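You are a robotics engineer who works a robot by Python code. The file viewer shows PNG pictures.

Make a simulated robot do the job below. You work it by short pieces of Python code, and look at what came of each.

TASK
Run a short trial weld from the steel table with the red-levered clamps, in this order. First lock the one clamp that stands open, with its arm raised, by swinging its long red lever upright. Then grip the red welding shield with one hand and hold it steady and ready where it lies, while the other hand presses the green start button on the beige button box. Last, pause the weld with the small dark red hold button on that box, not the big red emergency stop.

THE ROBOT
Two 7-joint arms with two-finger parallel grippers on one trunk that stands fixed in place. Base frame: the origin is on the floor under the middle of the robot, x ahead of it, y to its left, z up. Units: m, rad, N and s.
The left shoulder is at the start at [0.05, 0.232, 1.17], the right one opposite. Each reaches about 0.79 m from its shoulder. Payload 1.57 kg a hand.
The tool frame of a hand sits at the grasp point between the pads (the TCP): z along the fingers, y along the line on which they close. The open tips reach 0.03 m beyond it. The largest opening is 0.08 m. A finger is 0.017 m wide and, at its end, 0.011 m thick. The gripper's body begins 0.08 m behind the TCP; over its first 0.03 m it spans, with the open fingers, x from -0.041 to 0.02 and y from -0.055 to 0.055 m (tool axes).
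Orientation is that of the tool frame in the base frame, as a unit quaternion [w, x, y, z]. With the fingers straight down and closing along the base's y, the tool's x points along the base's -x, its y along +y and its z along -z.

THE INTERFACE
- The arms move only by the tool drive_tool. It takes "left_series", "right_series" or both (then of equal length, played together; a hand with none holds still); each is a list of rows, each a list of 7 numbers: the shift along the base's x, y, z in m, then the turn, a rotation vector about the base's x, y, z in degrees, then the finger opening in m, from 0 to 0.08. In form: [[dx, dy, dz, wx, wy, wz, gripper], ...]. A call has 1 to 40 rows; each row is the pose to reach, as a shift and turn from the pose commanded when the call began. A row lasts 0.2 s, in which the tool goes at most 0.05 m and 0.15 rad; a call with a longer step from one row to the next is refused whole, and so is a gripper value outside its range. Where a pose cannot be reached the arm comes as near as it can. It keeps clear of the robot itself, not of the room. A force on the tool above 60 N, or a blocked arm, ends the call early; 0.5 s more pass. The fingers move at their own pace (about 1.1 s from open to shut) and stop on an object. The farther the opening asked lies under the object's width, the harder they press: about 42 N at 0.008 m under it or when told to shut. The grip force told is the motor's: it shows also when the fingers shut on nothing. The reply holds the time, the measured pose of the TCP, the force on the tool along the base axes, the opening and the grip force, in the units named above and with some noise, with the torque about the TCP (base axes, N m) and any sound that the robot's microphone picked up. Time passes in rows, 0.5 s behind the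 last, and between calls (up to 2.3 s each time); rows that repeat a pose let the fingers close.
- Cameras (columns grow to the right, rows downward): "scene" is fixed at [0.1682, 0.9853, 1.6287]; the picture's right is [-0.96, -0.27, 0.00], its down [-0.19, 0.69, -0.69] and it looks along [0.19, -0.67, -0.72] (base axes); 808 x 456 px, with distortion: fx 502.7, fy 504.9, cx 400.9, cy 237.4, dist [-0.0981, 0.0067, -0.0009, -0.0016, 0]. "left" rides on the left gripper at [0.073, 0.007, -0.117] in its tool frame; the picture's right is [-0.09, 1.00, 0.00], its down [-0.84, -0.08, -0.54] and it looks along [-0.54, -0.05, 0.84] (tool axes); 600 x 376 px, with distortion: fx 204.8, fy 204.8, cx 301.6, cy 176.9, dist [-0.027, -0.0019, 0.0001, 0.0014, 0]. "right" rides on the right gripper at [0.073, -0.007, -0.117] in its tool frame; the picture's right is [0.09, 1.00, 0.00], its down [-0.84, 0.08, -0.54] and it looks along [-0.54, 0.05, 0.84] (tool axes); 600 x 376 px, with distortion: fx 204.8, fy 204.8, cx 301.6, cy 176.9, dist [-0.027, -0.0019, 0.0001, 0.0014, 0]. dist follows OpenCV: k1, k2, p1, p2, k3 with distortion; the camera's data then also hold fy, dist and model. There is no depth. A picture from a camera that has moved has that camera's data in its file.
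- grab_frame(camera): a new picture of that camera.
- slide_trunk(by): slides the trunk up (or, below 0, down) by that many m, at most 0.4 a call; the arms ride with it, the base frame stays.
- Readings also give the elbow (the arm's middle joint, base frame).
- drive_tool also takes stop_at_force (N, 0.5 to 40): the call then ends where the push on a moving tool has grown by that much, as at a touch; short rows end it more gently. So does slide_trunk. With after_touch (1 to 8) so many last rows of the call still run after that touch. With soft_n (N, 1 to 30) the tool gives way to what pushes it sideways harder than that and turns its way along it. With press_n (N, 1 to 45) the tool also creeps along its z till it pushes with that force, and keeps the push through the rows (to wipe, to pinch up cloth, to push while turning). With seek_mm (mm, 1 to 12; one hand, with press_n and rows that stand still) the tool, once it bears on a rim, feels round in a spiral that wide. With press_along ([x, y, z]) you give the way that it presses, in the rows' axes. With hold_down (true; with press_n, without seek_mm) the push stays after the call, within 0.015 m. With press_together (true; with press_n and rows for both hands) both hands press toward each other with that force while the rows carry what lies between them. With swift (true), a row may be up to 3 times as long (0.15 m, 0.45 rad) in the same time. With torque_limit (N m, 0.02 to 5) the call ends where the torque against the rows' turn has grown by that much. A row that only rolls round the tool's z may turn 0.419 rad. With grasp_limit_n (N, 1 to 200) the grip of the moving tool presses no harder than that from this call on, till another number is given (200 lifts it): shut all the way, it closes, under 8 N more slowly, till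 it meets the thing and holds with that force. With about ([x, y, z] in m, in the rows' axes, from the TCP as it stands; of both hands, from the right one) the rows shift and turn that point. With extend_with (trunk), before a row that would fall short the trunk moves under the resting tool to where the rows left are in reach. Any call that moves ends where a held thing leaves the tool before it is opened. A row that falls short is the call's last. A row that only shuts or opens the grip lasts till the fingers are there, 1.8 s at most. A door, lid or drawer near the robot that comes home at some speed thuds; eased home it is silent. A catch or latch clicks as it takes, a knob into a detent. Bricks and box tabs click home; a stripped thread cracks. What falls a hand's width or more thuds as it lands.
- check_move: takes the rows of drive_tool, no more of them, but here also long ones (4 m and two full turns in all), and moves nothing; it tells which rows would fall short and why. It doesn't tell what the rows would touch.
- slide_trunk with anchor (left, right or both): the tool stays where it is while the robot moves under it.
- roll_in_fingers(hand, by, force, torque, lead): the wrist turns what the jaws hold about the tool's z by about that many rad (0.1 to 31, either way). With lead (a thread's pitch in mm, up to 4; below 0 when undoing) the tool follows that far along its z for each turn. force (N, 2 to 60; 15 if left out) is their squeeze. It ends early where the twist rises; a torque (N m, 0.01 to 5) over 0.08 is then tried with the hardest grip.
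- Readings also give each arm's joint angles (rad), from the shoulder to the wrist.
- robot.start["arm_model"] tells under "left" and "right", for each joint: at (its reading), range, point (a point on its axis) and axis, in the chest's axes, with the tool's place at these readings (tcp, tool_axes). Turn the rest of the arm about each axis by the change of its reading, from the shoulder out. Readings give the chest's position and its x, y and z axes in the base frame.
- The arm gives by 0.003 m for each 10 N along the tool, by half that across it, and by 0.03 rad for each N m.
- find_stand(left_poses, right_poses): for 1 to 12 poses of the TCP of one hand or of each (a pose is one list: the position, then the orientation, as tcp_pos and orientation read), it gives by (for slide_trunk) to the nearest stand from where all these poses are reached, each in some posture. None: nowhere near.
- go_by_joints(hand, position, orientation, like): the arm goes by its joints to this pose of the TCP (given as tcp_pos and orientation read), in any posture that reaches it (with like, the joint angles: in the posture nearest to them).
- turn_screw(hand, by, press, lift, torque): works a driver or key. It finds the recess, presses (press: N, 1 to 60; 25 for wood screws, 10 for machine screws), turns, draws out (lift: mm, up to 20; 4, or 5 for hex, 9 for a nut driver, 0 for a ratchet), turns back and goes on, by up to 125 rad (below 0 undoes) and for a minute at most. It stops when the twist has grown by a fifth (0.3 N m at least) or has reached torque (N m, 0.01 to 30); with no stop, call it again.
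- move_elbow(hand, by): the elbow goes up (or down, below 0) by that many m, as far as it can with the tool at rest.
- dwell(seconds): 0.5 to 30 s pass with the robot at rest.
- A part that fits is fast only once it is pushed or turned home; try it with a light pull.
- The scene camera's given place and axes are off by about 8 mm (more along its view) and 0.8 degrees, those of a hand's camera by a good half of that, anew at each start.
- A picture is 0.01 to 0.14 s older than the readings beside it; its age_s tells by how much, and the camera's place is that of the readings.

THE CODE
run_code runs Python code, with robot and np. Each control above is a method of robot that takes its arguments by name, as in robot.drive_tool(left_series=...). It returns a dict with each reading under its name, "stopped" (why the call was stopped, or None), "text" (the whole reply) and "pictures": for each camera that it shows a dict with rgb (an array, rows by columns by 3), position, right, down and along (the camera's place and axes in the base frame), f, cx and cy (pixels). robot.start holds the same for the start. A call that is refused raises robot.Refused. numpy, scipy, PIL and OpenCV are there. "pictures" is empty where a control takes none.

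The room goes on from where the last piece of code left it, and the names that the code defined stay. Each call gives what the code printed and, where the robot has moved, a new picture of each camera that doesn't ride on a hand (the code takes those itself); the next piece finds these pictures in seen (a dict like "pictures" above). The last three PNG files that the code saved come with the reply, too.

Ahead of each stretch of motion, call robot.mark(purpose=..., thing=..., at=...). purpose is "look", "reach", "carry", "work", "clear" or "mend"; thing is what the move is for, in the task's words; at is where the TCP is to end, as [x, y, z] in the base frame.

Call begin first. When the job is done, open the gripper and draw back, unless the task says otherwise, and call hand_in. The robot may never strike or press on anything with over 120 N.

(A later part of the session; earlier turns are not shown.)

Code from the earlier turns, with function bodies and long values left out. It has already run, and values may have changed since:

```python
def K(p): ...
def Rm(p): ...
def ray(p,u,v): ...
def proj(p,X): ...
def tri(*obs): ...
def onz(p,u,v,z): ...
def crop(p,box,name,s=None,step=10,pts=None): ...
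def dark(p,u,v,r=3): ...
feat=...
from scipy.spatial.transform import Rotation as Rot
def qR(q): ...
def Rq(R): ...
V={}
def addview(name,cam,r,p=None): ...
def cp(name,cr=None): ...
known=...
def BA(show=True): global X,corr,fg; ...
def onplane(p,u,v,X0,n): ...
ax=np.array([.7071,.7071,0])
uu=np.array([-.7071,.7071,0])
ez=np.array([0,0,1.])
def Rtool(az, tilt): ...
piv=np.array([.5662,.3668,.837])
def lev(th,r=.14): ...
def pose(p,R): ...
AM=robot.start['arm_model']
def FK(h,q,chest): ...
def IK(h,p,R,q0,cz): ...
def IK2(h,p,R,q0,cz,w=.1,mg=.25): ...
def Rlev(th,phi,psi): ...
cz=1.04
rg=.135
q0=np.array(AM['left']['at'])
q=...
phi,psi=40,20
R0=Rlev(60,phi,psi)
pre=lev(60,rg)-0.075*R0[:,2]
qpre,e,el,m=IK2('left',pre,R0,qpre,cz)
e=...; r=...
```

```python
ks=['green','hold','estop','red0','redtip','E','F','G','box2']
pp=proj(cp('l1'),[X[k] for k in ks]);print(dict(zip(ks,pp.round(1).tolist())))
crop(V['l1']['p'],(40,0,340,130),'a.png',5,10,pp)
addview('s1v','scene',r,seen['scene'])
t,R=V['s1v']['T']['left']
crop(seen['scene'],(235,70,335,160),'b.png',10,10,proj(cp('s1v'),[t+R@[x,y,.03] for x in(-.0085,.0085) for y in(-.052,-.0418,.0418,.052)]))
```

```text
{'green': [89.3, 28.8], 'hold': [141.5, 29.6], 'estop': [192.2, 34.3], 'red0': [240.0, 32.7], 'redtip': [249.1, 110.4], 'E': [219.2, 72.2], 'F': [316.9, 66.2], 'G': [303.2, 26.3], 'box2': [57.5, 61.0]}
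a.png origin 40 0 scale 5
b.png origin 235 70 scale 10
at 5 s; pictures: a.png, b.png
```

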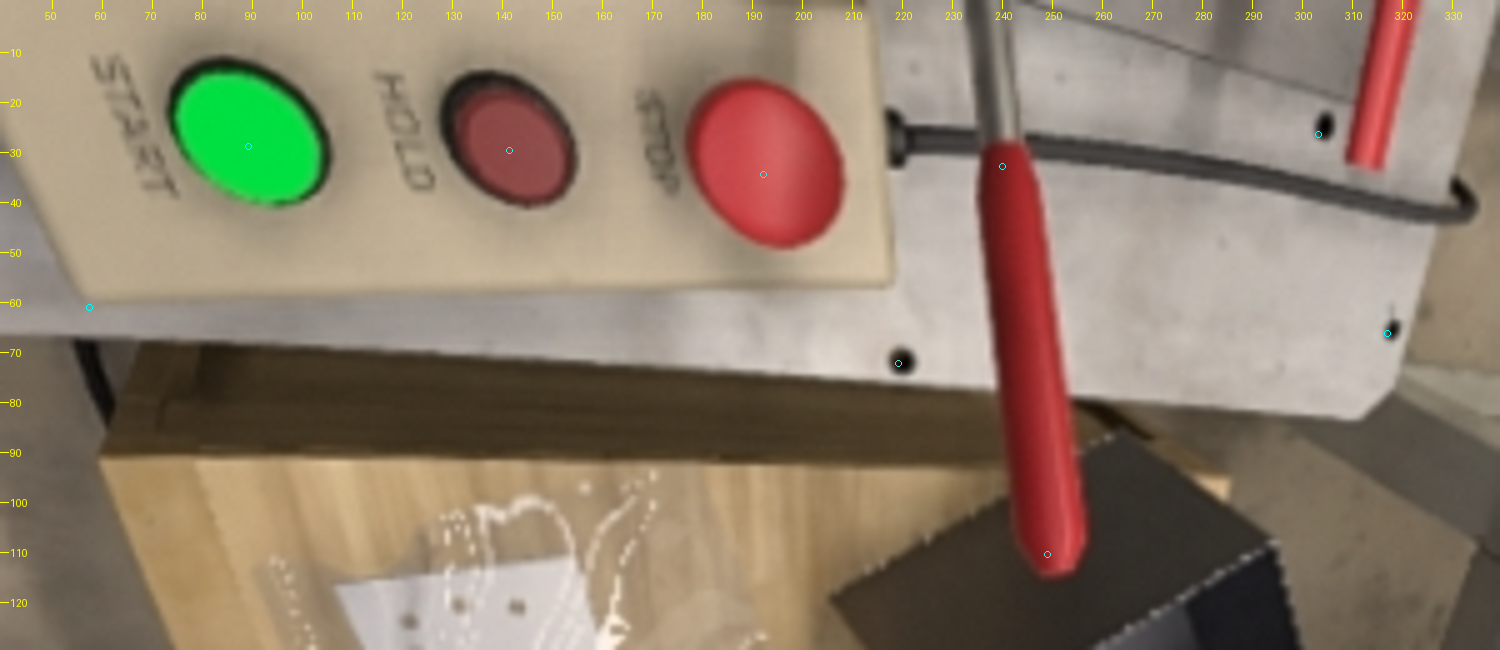

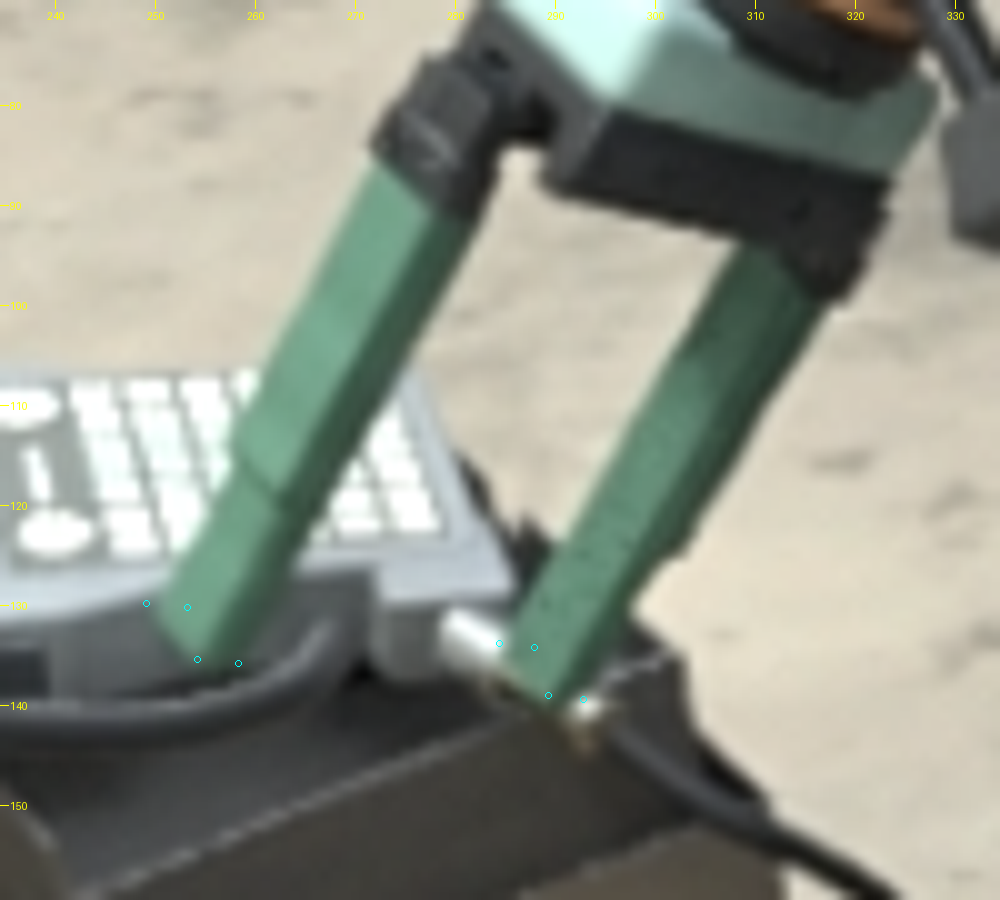

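```python
for k,uv in {'green':(89.5,27.3),'hold':(142,28.7),'estop':(192.6,32.5),'red0':(239.8,30.5),'E':(219.8,71.8),'F':(317.8,65.5),'G':(304.4,24.6),'box2':(56.6,59.8)}.items(): feat[k]['l1']=uv
known+= [('s1v','left',[0,.05,.03],(252.2,133.6)),('s1v','left',[0,-.04,.03],(287.3,137.6))]
BA()
r=robot.slide_trunk(by=-0.13);print(r['text'])
addview('l2','left',r,robot.grab_frame(camera='left')['pictures']['left'])
addview('r2v','right',r,robot.grab_frame(camera='right')['pictures']['right'])
crop(V['l2']['p'],(0,0,600,376),'a.png',2,50,proj(cp('l2'),[lev(60,x) for x in(.04,.07,.1,.135,.166)]))
crop(V['r2v']['p'],(300,60,600,300),'b.png',4,20,proj(cp('r2v'),[piv]+[X[k] for k in('green','hold','estop','s1','s2','pad')]))
```

```text
16.425922154190122 {'scene': array([-0.0018, -0.0004,  0.0095,  0.0013,  0.0006,  0.0019]), 'left': array([-0.0023, -0.    ,  0.0033, -0.0014,  0.0021,  0.0011]), 'right': array([ 0.0019,  0.0051,  0.0043, -0.0064, -0.0001, -0.0022])} [ 0.00155273 -0.00055693]
A [0.4355 0.0781 0.6975] [0.2, 0.1, 0.2]
B [0.4369 0.1874 0.6975] [0.1, 0.2, 0.1]
C [0.4074 0.3407 0.6975] [0.2, 0.4, 0.2]
D [0.3006 0.2339 0.6976] [0.0, 0.2, 0.2]
b1 [0.5035 0.2971 0.7118] [0.2, 0.2, 0.2]
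b2 [0.364  0.4367 0.7114] [0.2, 0.1, 0.2]
b3 [0.7412 0.5368 0.7109] [0.3, 0.5]
E [0.6987 0.2843 0.6975] [0.2, 0.2, 0.2]
F [0.859  0.5019 0.6975] [0.1, 0.2, 0.2]
G [0.7502 0.506  0.6976] [0.1, 0.4, 0.8]
s1 [0.5279 0.3813 0.8133] [0.2, 0.4, 0.2]
s2 [0.5548 0.3511 0.8149] [0.2, 0.2]
s3 [0.552  0.4032 0.8099] [0.3, 0.4]
red0 [0.6069 0.3254 0.8745] [0.3, 0.2, 0.2, 0.9]
redtip [0.666  0.2665 0.9214] [0.2, 0.3]
anv1 [0.4787 0.412  0.8068] [0.1, 0.1]
anv2 [0.4382 0.454  0.8054] [0.2, 0.2, 0.0]
anv3 [0.5215 0.453  0.8056] [0.1, 0.3, 0.2]
ped1 [0.4942 0.3935 0.8057] [0.3, 0.2, 0.2]
ped2 [0.5384 0.4367 0.8037] [0.2, 0.3]
green [0.5221 0.1927 0.7817] [0.4, 0.2, 0.6, 0.4]
hold [0.5561 0.2369 0.784 ] [0.4, 0.7, 0.3]
estop [0.593  0.2841 0.8015] [0.1, 0.1, 0.2]
pad [0.5112 0.4209 0.9159] [0.2, 0.2, 0.3]
spin [0.5418 0.3906 0.9313] [0.2, 0.3]
r1 [0.2845 0.65   0.8083] [0.1, 0.1]
r2 [0.293  0.6585 0.8088] [0.0, 0.0]
r3 [0.2739 0.5483 0.8052] [0.1, 0.2, 0.2]
r4 [0.2719 0.6764 0.8051] [0.1, 0.1]
r5 [0.324  0.6221 0.8042] [0.1, 0.2]
box1 [0.4627 0.1796 0.766 ] [0.2, 0.3, 0.1]
box2 [0.5225 0.1317 0.7657] [0.3, 0.6, 0.2, 0.3]
time: 6.7
left_tcp_pos: [0.6122, 0.2548, 0.9653]
left_orientation: [0.195, 0.223, 0.921, 0.254]
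left_contact_force: [-1.2, -0.1, -0.3]
left_moment: [-0.04, -0.04, -0.01]
left_finger_gap: 0.0798
left_grasp_force: 0.0
left_joint angles: [1.883, 0.538, -1.754, 1.356, 1.185, -1.545, 0.321]
left_elbow: [0.3018, 0.3665, 1.1196]
right_tcp_pos: [0.4094, 0.0266, 1.0084]
right_orientation: [0.001, -0.002, 1.0, -0.001]
right_contact_force: [-0.3, 0.3, 0.3]
right_moment: [-0.02, 0.02, 0.02]
right_finger_gap: 0.0802
right_grasp_force: 0.1
right_joint angles: [1.822, 0.058, -1.281, 1.347, -1.382, 1.916, -1.784]
right_elbow: [0.3352, -0.231, 1.1178]
trunk travel left (down, up): [-0.208, 0.234]
chest position: [-0.0004, -0.0003, 1.039]
chest axes: [[1.0, 0.0, 0.0], [0.0, 1.0, 0.0], [0.0, 0.0, 1.0]]
a.png origin 0 0 scale 2
b.png origin 300 60 scale 4
at 7 s; pictures: scene, a.png, b.png
```

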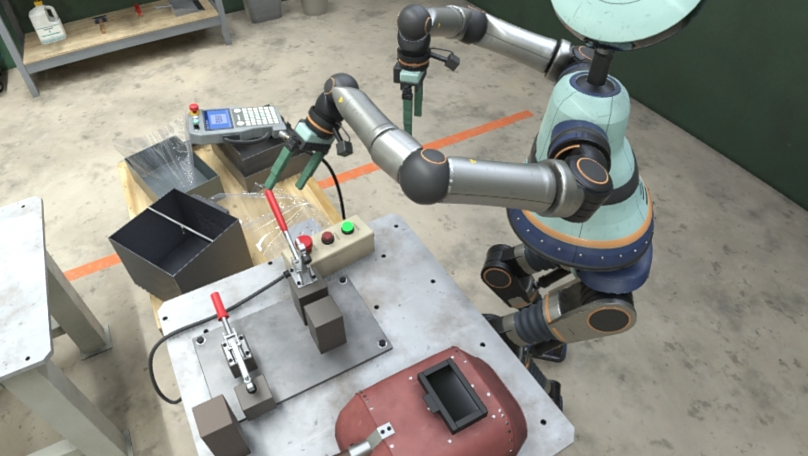

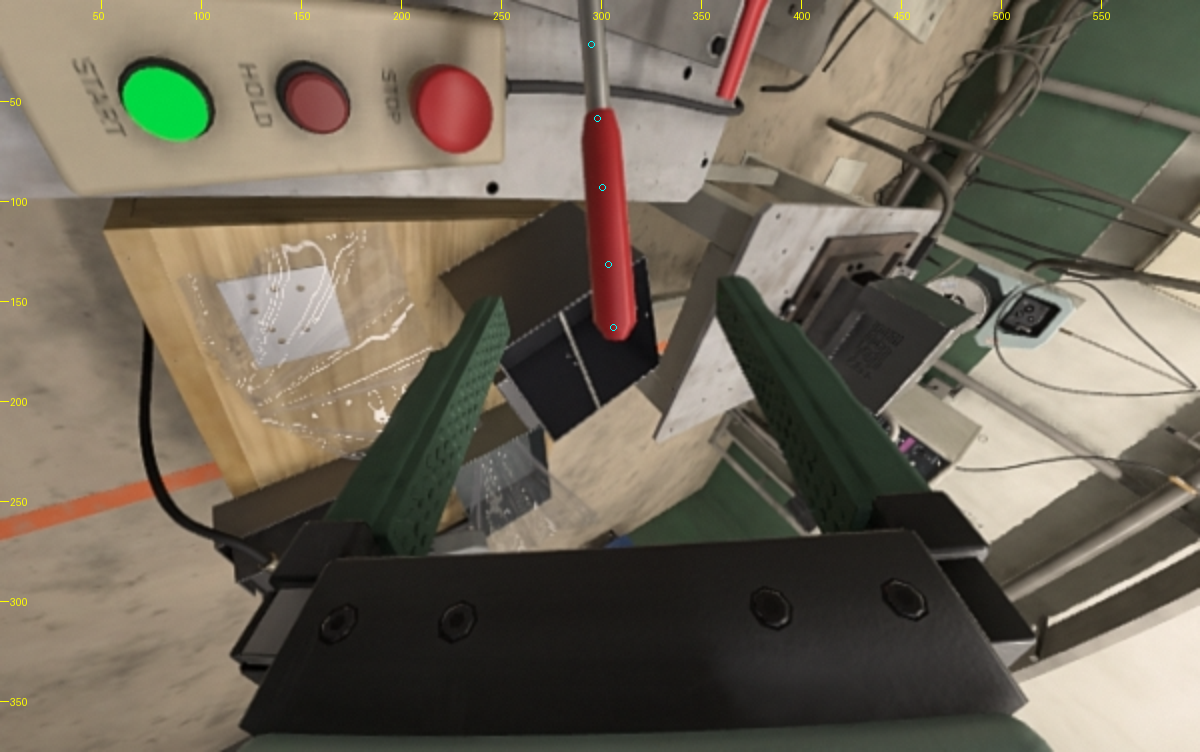

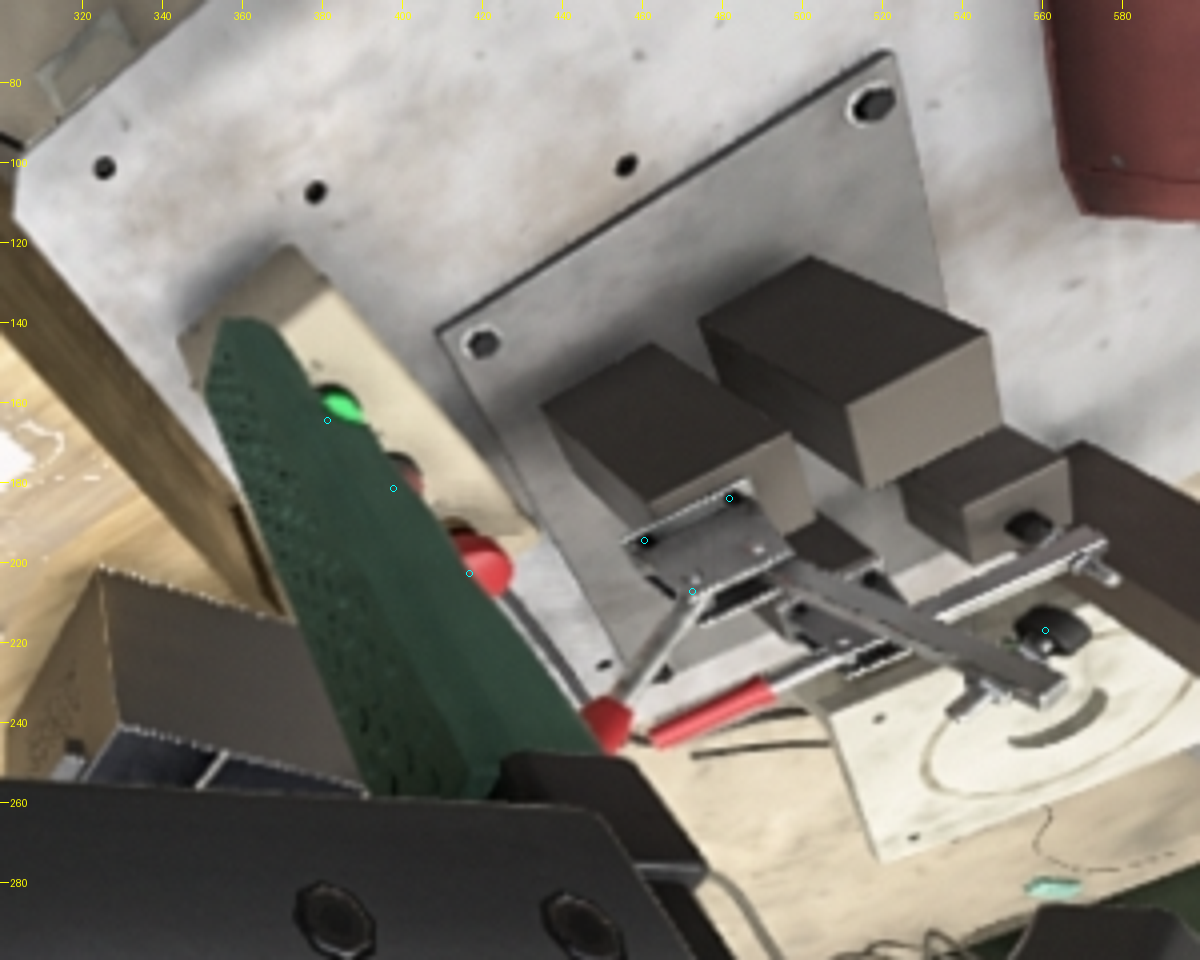

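```python
for k,uv in {'A':(325.5,101.2),'B':(378.3,107.3),'C':(456,100.7),'b1':(420,145.5),'b2':(517.8,85.4),'G':(450.3,225.6)}.items(): feat[k]['r2v']=dark(V['r2v']['p'],*uv,4) if k in 'ABC' else uv
for k,uv in {'s1':(481.5,183.8),'s2':(461,194.5),'anv1':(511.2,160.3),'anv2':(546.7,142.3),'anv3':(516,182),'ped1':(496.8,167.2),'box1':(382.7,130.3)}.items(): feat[k]['r2v']=uv
for k,uv in {'E':(245.5,93.5),'F':(351.7,80.7),'G':(343,35.7)}.items(): feat[k]['l2']=uv
def blob(p,box,fn):
    x0,y0,x1,y1=box;a=p['rgb'][y0:y1,x0:x1].astype(float);m=fn(a[...,0],a[...,1],a[...,2]);yy,xx=np.nonzero(m);return (xx.mean()+x0,yy.mean()+y0),m.sum()
isg=lambda r,g,b:(g>r+70)&(g>b+50); isr=lambda r,g,b:(r>1.5*g)&(r>90)
for v,bg,bh in(('l1',(60,0,120,60),(120,0,165,60)),('l2',(50,15,120,80),(130,20,185,80))):
    print(blob(V[v]['p'],bg,isg),blob(V[v]['p'],bh,isr))
feat['green']['l2']=(82,51.6);feat['hold']['l2']=(156.8,51.2)
BA()
pl=np.mean([X[k]@ax for k in('red0','redtip','pad','spin')]);print([X[k]@ax for k in('red0','redtip','pad','spin')])
for v,uv in[('right',(435,167.8)),('r2v',(473.6,204.6)),('right',(447.2,161.3)),('r2v',(489,196.7))]:
    for off in(.009,.013): print(v,off,onplane(cp(v),*uv,ax*(pl-off),ax)+off*ax)
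crop(V['r2v']['p'],(440,170,520,250),'b.png',12,10)
crop(V['l2']['p'],(50,15,260,100),'a.png',6,10,proj(cp('l2'),[X[k] for k in('green','hold','estop')]))
```

```text
((np.float64(89.11764705882354), np.float64(26.96470588235294)), np.int64(595)) ((np.float64(142.36158192090394), np.float64(28.73446327683616)), np.int64(354))
((np.float64(82.35941320293398), np.float64(51.50285248573757)), np.int64(1227)) ((np.float64(158.64350453172204), np.float64(51.649546827794566)), np.int64(662))
22.88920436238412 {'scene': array([-0.0033, -0.0008,  0.0117,  0.0022,  0.0022,  0.0025]), 'left': array([-0.002 ,  0.0003,  0.0027, -0.0016,  0.0005,  0.0023]), 'right': array([ 0.0016,  0.0059,  0.0043, -0.0041,  0.0009,  0.    ])} [ 0.00145132 -0.00139666]
A [0.4346 0.0786 0.7001] [0.1, 0.1, 0.2, 0.1]
B [0.4361 0.1875 0.7002] [0.1, 0.2, 0.1, 0.1]
C [0.4069 0.3405 0.7002] [0.1, 0.5, 0.1, 0.5]
D [0.3003 0.2342 0.7002] [0.1, 0.2, 0.2]
b1 [0.5026 0.2968 0.7144] [0.2, 0.2, 0.2, 0.0]
b2 [0.3636 0.4364 0.7146] [0.1, 0.1, 0.3, 0.9]
b3 [0.7399 0.5352 0.7133] [0.3, 0.5]
E [0.6972 0.2835 0.7001] [0.2, 0.1, 0.2, 0.3]
F [0.8571 0.5002 0.7001] [0.2, 0.2, 0.2, 0.3]
G [0.7486 0.5045 0.7002] [0.1, 0.4, 0.7, 0.2, 0.3]
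s1 [0.5275 0.3804 0.8149] [0.3, 0.5, 0.0, 0.6]
s2 [0.5542 0.3505 0.8166] [0.2, 0.2, 0.1]
s3 [0.5512 0.4026 0.8121] [0.3, 0.4]
red0 [0.6061 0.3248 0.876 ] [0.3, 0.2, 0.3, 1.0]
redtip [0.6648 0.2661 0.9231] [0.2, 0.3]
anv1 [0.4779 0.4114 0.8092] [0.1, 0.3, 0.9]
anv2 [0.4377 0.4535 0.8082] [0.2, 0.2, 0.4, 1.2]
anv3 [0.5207 0.4524 0.8082] [0.2, 0.3, 0.3, 0.9]
ped1 [0.4935 0.3931 0.8082] [0.3, 0.2, 0.3, 0.8]
ped2 [0.5377 0.436  0.8059] [0.2, 0.3]
green [0.5214 0.1925 0.7837] [0.3, 0.1, 0.7, 0.8, 0.5]
hold [0.5555 0.2361 0.786 ] [0.3, 0.8, 0.7, 0.9]
estop [0.5919 0.2838 0.8038] [0.1, 0.1, 0.2]
pad [0.5109 0.4201 0.9174] [0.2, 0.3, 0.2]
spin [0.5411 0.3901 0.933 ] [0.2, 0.3]
r1 [0.2851 0.649  0.8106] [0.1, 0.1]
r2 [0.2935 0.6574 0.8111] [0.0, 0.0]
r3 [0.2743 0.5477 0.8078] [0.2, 0.2, 0.2]
r4 [0.2726 0.6752 0.8074] [0.1, 0.1]
r5 [0.3244 0.621  0.8065] [0.1, 0.2]
box1 [0.4615 0.1799 0.7685] [0.3, 0.3, 0.3, 1.3]
box2 [0.5215 0.1319 0.7678] [0.4, 0.5, 0.3, 0.3]
[np.float64(0.6582099917240524), np.float64(0.6582277907579929), np.float64(0.6583395816369038), np.float64(0.658479699227834)]
right 0.009 [0.5649639 0.3660639 0.8376   ]
right 0.013 [0.5655923 0.3653923 0.8419   ]
r2v 0.009 [0.5637639 0.3671639 0.8412   ]
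r2v 0.013 [0.5643923 0.3665923 0.8441   ]
right 0.009 [0.5447639 0.3862639 0.8387   ]
right 0.013 [0.5455923 0.3853923 0.8429   ]
r2v 0.009 [0.5441639 0.3868639 0.8403   ]
r2v 0.013 [0.5449923 0.3859923 0.8432   ]
b.png origin 440 170 scale 12
a.png origin 50 15 scale 6
at 7 s; pictures: b.png, a.png
```

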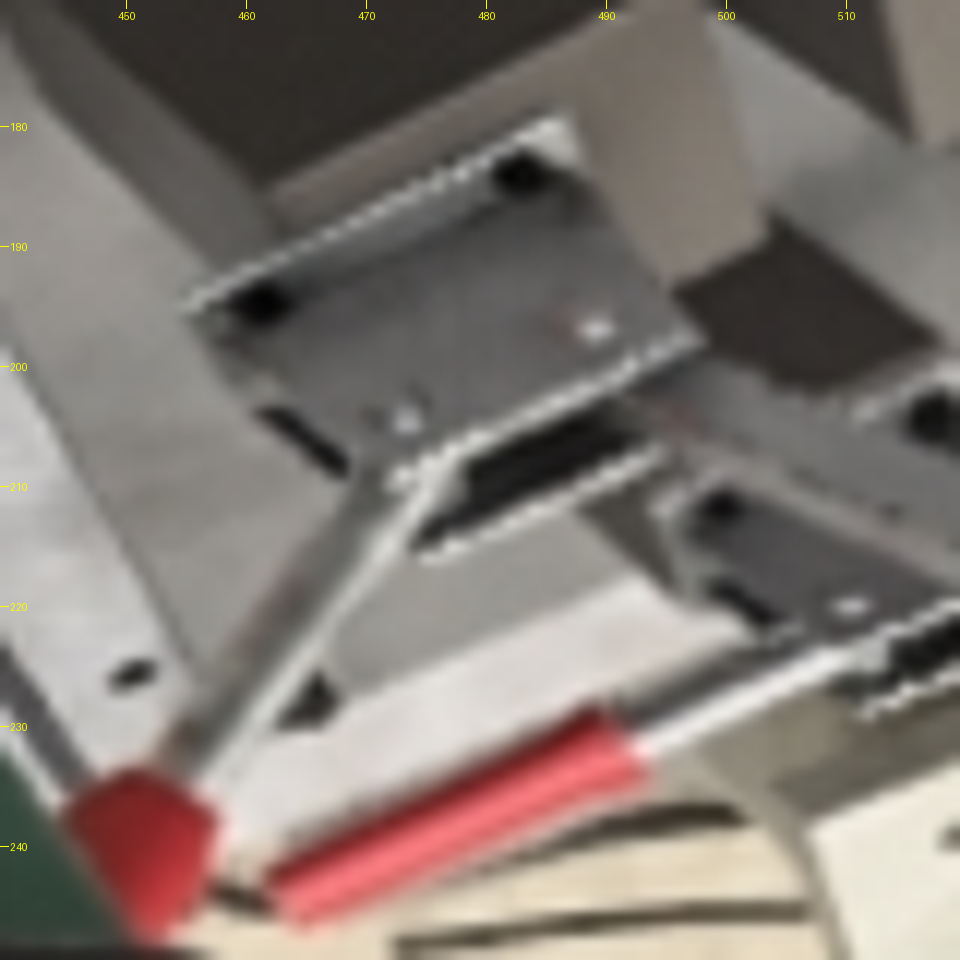

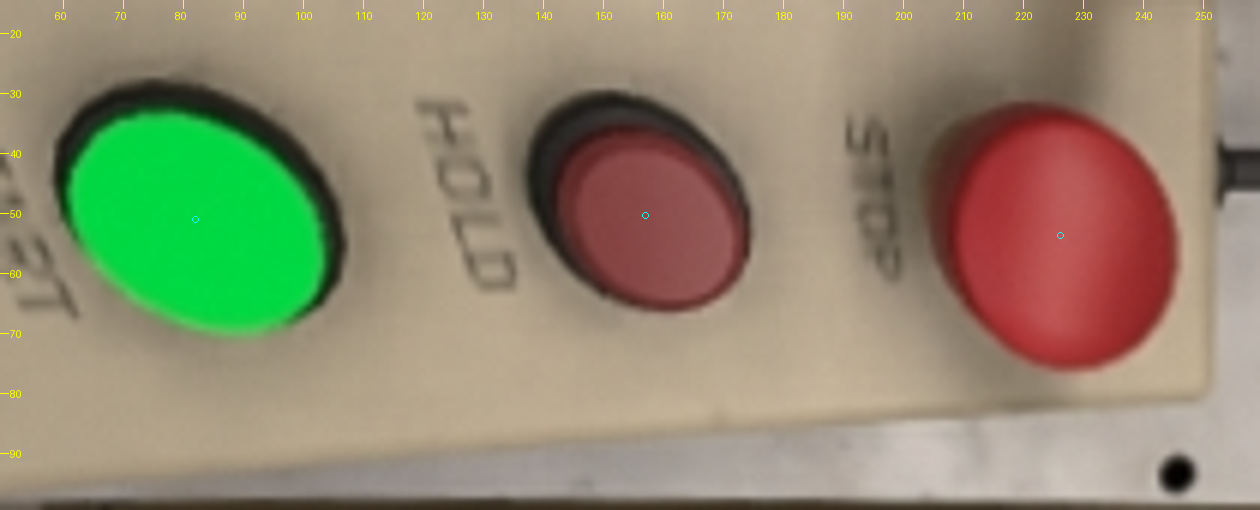

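```python
piv=np.array([.5647,.3663,.841])
def cur(r,h): return np.array(r[h+'_tcp_pos']),qR(r[h+'_orientation'])
def row(base,p,R,g): return [float(v) for v in list(np.array(p)-base[0])+list(np.degrees(Rot.from_matrix(R@base[1].T).as_rotvec()))+[g]]
def slerp(Ra,Rb,s): return Rot.from_rotvec(Rot.from_matrix(Rb@Ra.T).as_rotvec()*s).as_matrix()@Ra
def ease(n): s=np.arange(1,n+1)/n; return .5*s+.5*(3*s*s-2*s**3)
def brief(r,hs=('left','right')):
    print('stopped',r['stopped'])
    for l in r['text'].split('\n'):
        if l.startswith(('chest axes','trunk')) or any(l.startswith(h) for h in('left','right') if h not in hs): continue
        print(l)
b=cur(r,'left'); tgt=lev(60,rg)
rows=[row(b,b[0]+s*(tgt-b[0]),slerp(b[1],R0,s),.08-.035*s) for s in ease(5)]
rows+=[row(b,tgt,R0,0.0)]
r=robot.drive_tool(left_series=rows);brief(r,['left'])
cmdL=(tgt,R0)
crop(robot.grab_frame(camera='left')['pictures']['left'],(0,0,600,376),'a.png',2,50)
rows=[row(cmdL,lev(t,rg),Rlev(t,phi,psi),0) for t in np.arange(57,-4,-3)]
print(robot.check_move(left_series=rows)['text'])
```

```text
stopped None
time: 8.7
left_tcp_pos: [0.649, 0.2842, 0.9053]
left_orientation: [0.193, 0.228, 0.92, 0.255]
left_contact_force: [-0.6, -1.5, 0.0]
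left_moment: [-0.05, 0.03, 0.02]
left_finger_gap: 0.0193
left_grasp_force: 41.9
left_joint angles: [1.754, 0.522, -1.777, 1.196, 1.119, -1.391, 0.241]
left_elbow: [0.3104, 0.3615, 1.0801]
left joints allow a turn about the tool's z of: [3.316, -3.84]
chest position: [-0.0004, -0.0003, 1.0389]
a.png origin 0 0 scale 2
every row is in reach
at 9 s; pictures: scene, a.png
```

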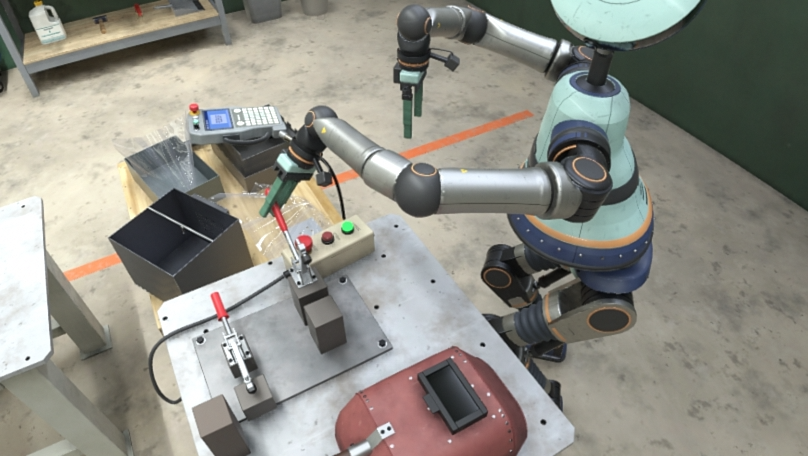

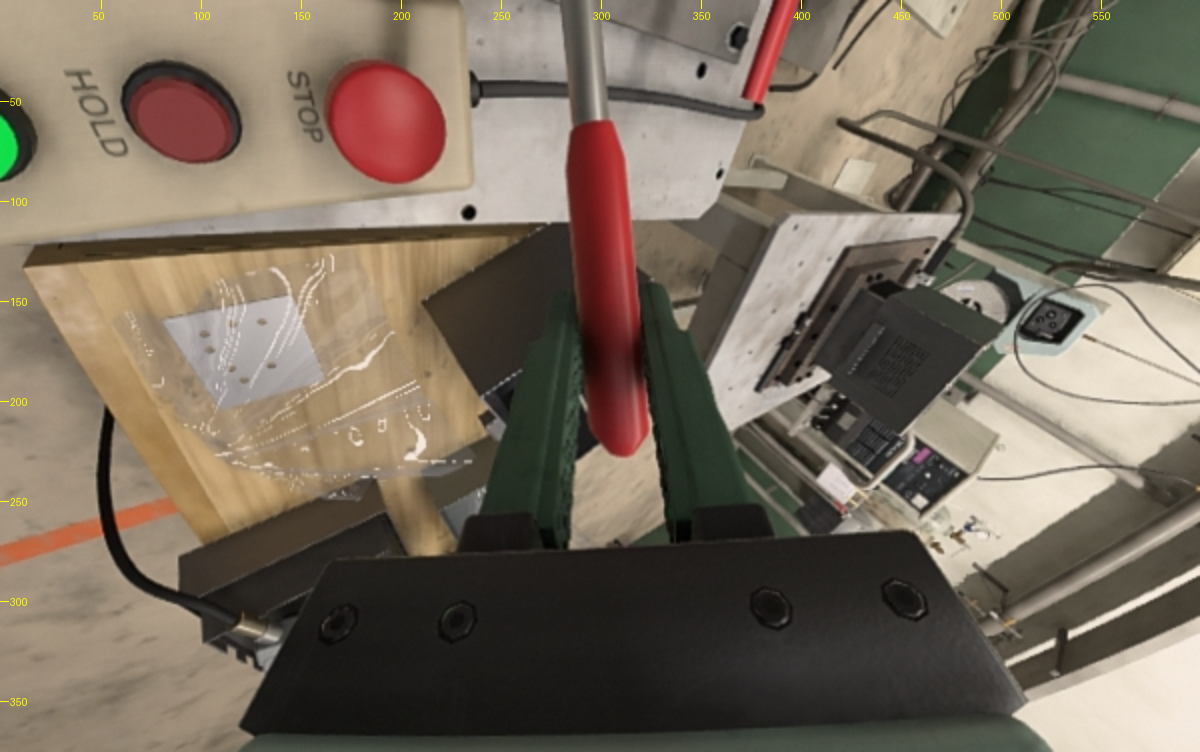

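```python
robot.mark(purpose='work',thing='long red lever of the open clamp',at=[float(v) for v in lev(0,rg)])
ths=60-46*ease(13)
rows=[row(cmdL,lev(t,rg),Rlev(t,phi,psi),0) for t in ths]
r=robot.drive_tool(left_series=rows);brief(r,['left'])
cmdL=(lev(14,rg),Rlev(14,phi,psi))
def levstate(r):
    d=np.array(r['left_tcp_pos'])-piv;t=np.arctan2(-d@uu,d[2]);F=np.array(r['left_contact_force'])
    rad=-uu*np.sin(t)+ez*np.cos(t);tan=uu*np.cos(t)+ez*np.sin(t)
    print('theta',np.degrees(t).round(1),'r',(d@rad).round(4),'F tan,rad,ax',(F@tan).round(1),(F@rad).round(1),(F@ax).round(1),'M ax',np.array(r['left_moment'])@ax)
levstate(r)
crop(robot.grab_frame(camera='left')['pictures']['left'],(0,0,600,376),'a.png',2,50)
crop(robot.grab_frame(camera='right')['pictures']['right'],(360,100,600,340),'b.png',4,20)
```

```text
stopped None
time: 12.0
left_tcp_pos: [0.5886, 0.3432, 0.9686]
left_orientation: [0.495, 0.086, 0.864, 0.039]
left_contact_force: [-1.2, 0.8, -8.0]
left_moment: [-0.26, 0.05, -0.55]
left_finger_gap: 0.0196
left_grasp_force: 41.8
left_joint angles: [1.696, 1.222, -1.602, 1.866, 0.897, -0.85, 0.716]
left_elbow: [0.1675, 0.4989, 1.0554]
left joints allow a turn about the tool's z of: [4.014, -2.443]
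chest position: [-0.0002, 0.0013, 1.0398]
theta 14.6 r 0.1319 F tan,rad,ax -0.6 -8.1 -0.3 M ax -0.14849099999999998
a.png origin 0 0 scale 2
b.png origin 360 100 scale 4
at 12 s; pictures: scene, a.png, b.png
```

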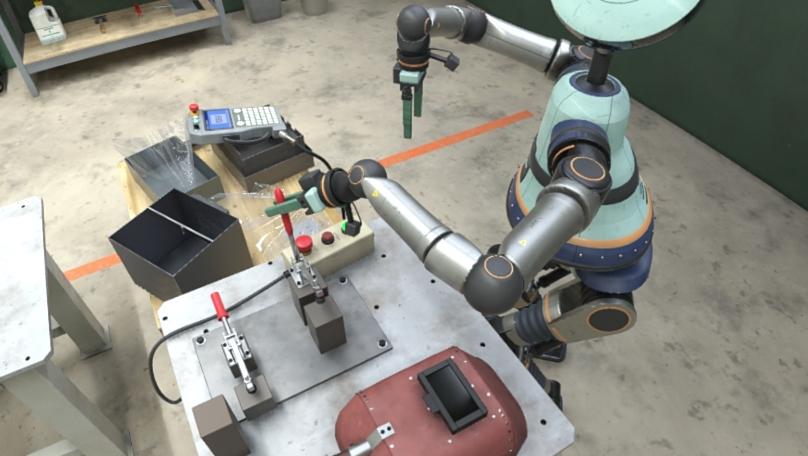

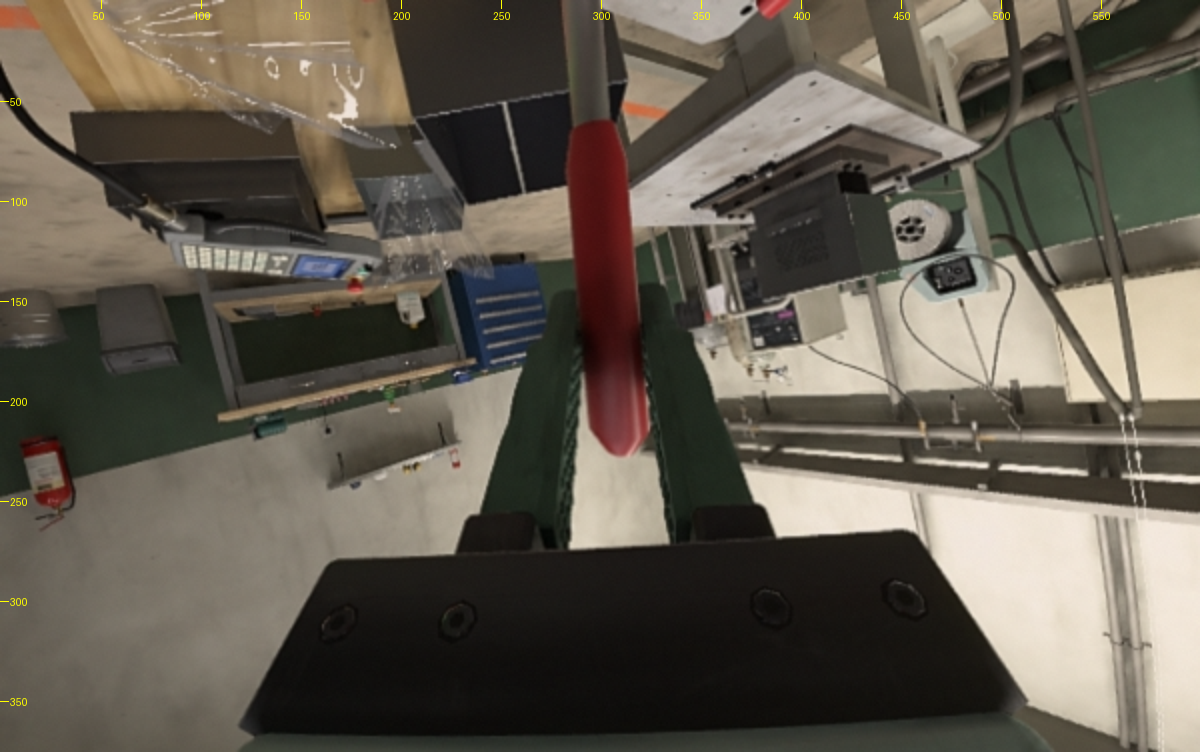

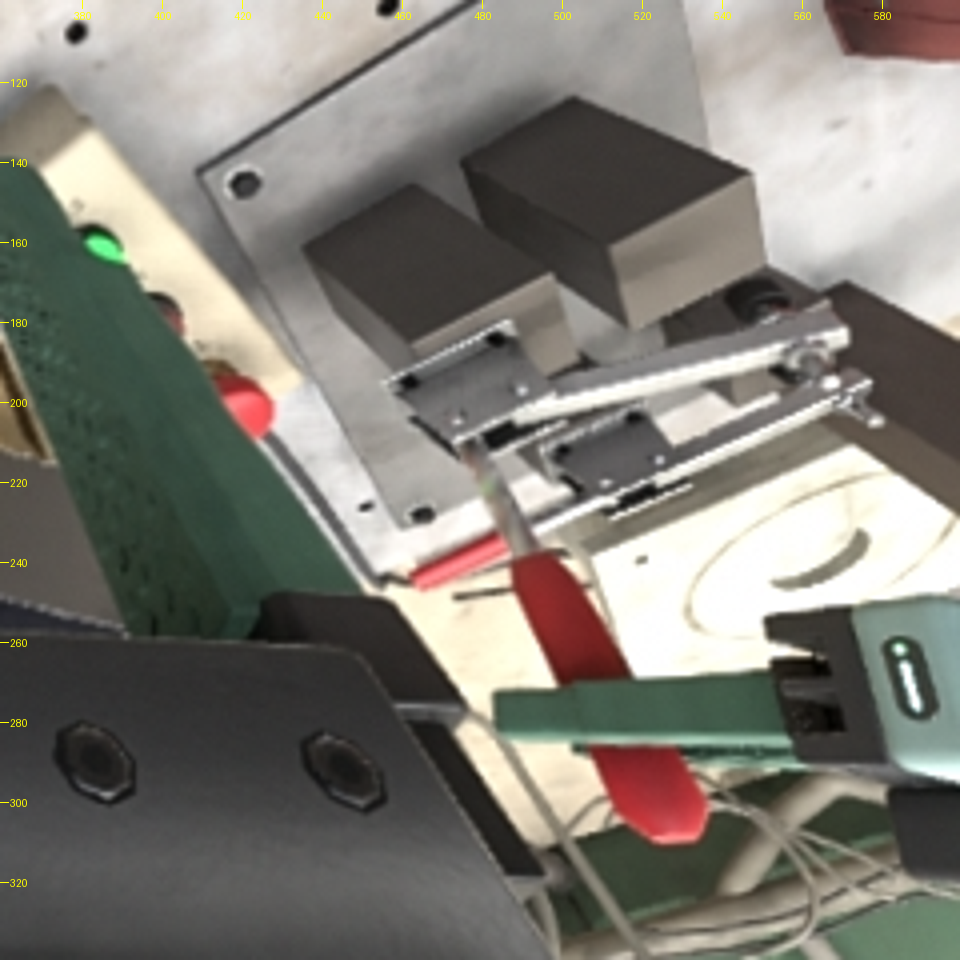

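```python
ths=np.arange(12,-3.1,-1.5)
rows=[row(cmdL,lev(t,.1325-.0015*i/len(ths)),Rlev(t,phi-1,psi),0) for i,t in enumerate(ths)]
r=robot.drive_tool(left_series=rows,stop_at_force=30);brief(r,['left'])
levstate(r)
crop(robot.grab_frame(camera='left')['pictures']['left'],(0,0,600,376),'a.png',2,50)
crop(robot.grab_frame(camera='right')['pictures']['right'],(360,100,600,340),'b.png',4,20)
```

```text
stopped None
time: 14.5
left_tcp_pos: [0.5666, 0.3662, 0.9737]
left_orientation: [0.586, 0.048, 0.808, -0.04]
left_contact_force: [13.6, -6.9, -0.2]
left_moment: [0.51, 0.14, -0.21]
left_finger_gap: 0.0195
left_grasp_force: 42.2
left_joint angles: [1.566, 1.428, -1.571, 1.963, 0.677, -0.504, 0.967]
left_elbow: [0.1111, 0.5204, 1.0384]
left joints allow a turn about the tool's z of: [4.363, -2.094]
chest position: [0.0012, -0.0011, 1.0394]
heard: click
theta 0.6 r 0.1327 F tan,rad,ax -14.5 -0.0 4.7 M ax 0.459615
a.png origin 0 0 scale 2
b.png origin 360 100 scale 4
at 15 s; pictures: scene, a.png, b.png
```

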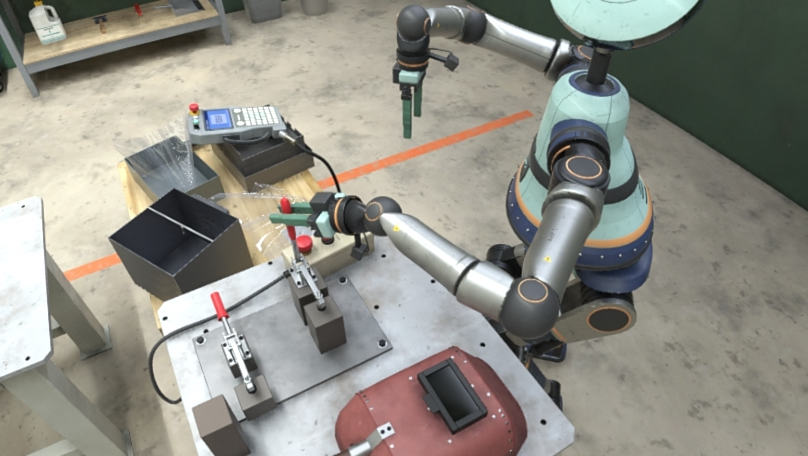

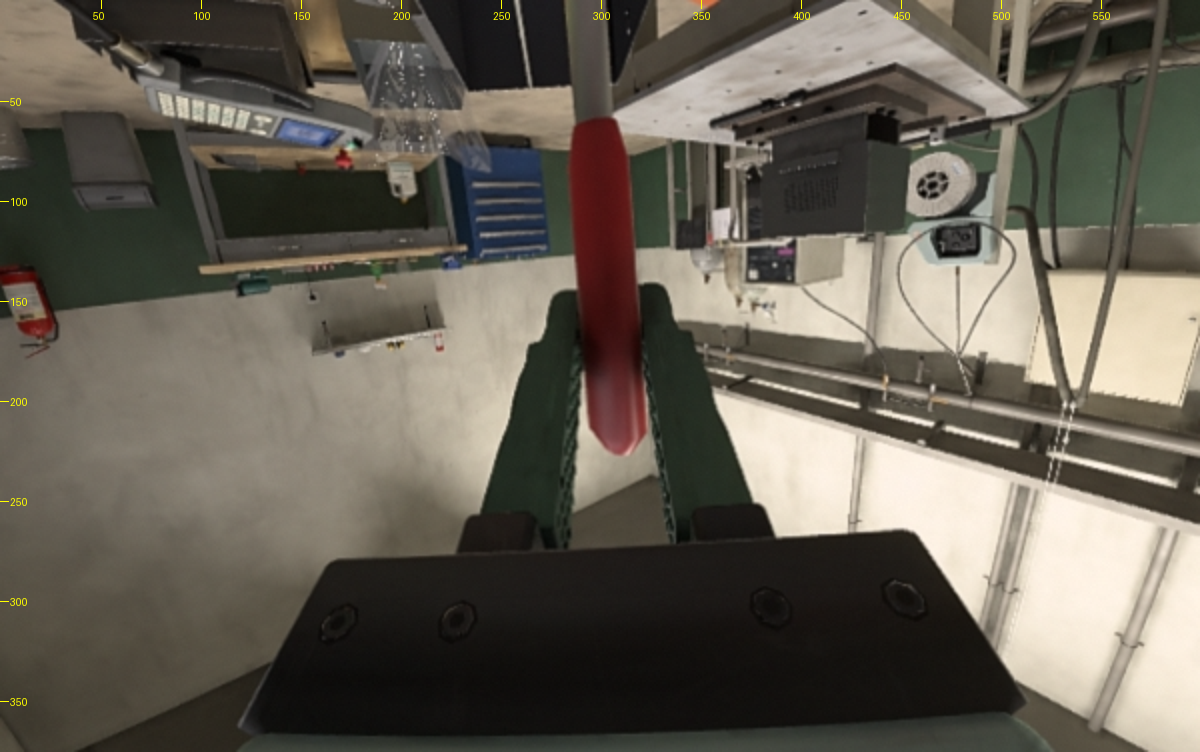

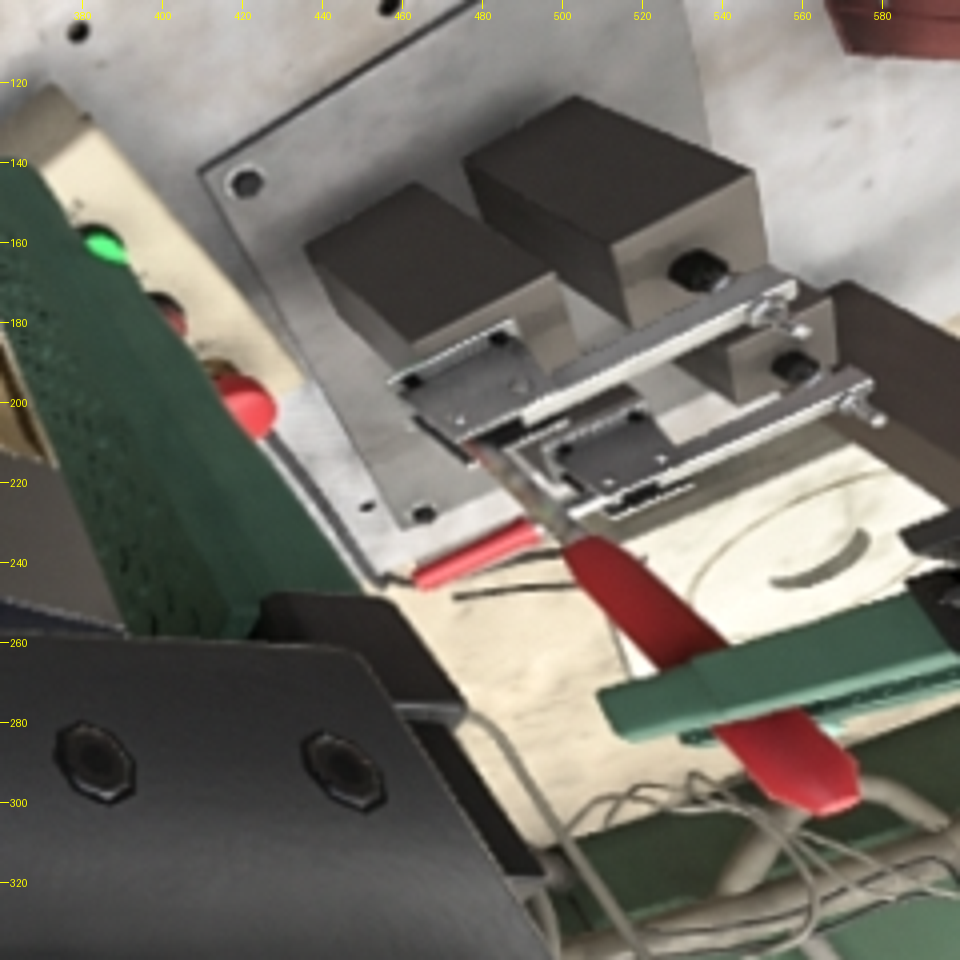

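```python
from scipy.interpolate import CubicSpline
cmdL=(lev(ths[-1],.1325-.0015*(len(ths)-1)/len(ths)),Rlev(ths[-1],phi-1,psi))
m=cur(r,'left')
back=m[0]-.075*m[1][:,2]
Rs=Rtool(45,20); hs=np.array([.369,.733,.778]); pres=hs-.095*Rs[:,2]
rows=[row(cmdL,m[0],m[1],.03),row(cmdL,m[0],m[1],.05)]+[row(cmdL,m[0]+s*(back-m[0]),m[1],.06) for s in(.2,.55,1)]
b2=(back,m[1]);c1=back+[-.06,.03,.01];c2=pres+[0,-.1,.1]
def bez(a,b,c,d,s): return (1-s)**3*a+3*s*(1-s)**2*b+3*s*s*(1-s)*c+s**3*d
path=[(bez(back,c1,c2,pres,s),slerp(m[1],Rs,s)) for s in ease(14)]
ck=robot.check_move(left_series=rows+[row(cmdL,p,R,.07) for p,R in path])['text'];print(ck)
if ck.startswith('every row'):
    robot.mark(purpose='clear',thing='long red lever of the clamp',at=[float(v) for v in back])
    r=robot.drive_tool(left_series=rows);brief(r,['left'])
    if r['stopped'] is None:
        robot.mark(purpose='reach',thing='red welding shield',at=[float(v) for v in hs])
        r=robot.drive_tool(left_series=[row(cur(r,'left'),p,R,.07) for p,R in path]);brief(r,['left'])
        addview('l3','left',r,robot.grab_frame(camera='left')['pictures']['left'])
        crop(V['l3']['p'],(0,0,600,376),'a.png',2,50,proj(cp('l3'),[hs,X['r1'],X['r2']]))
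        crop(robot.grab_frame(camera='right')['pictures']['right'],(360,100,600,340),'b.png',4,20)
```

```text
every row is in reach
stopped None
time: 16.4
left_tcp_pos: [0.4964, 0.3763, 0.9956]
left_orientation: [0.586, 0.05, 0.807, -0.039]
left_contact_force: [-0.5, -0.8, 0.3]
left_moment: [-0.02, -0.04, -0.01]
left_finger_gap: 0.0604
left_grasp_force: 0.2
left_joint angles: [1.588, 1.662, -1.508, 2.189, 0.827, -0.548, 0.843]
left_elbow: [0.043, 0.5266, 1.041]
left joints allow a turn about the tool's z of: [3.84, -2.094]
chest position: [0.0011, -0.0001, 1.0393]
stopped None
time: 19.5
left_tcp_pos: [0.3464, 0.7103, 0.8681]
left_orientation: [0.158, -0.377, 0.91, 0.068]
left_contact_force: [0.0, 0.5, -0.5]
left_moment: [0.03, 0.02, 0.0]
left_finger_gap: 0.0702
left_grasp_force: 0.0
left_joint angles: [1.534, 1.656, -1.447, 1.244, 1.415, -1.335, 0.382]
left_elbow: [0.0423, 0.5272, 1.0481]
left joints allow a turn about the tool's z of: [3.316, -2.618]
chest position: [0.001, 0.0, 1.0395]
a.png origin 0 0 scale 2
b.png origin 360 100 scale 4
at 19 s; pictures: scene, a.png, b.png
```

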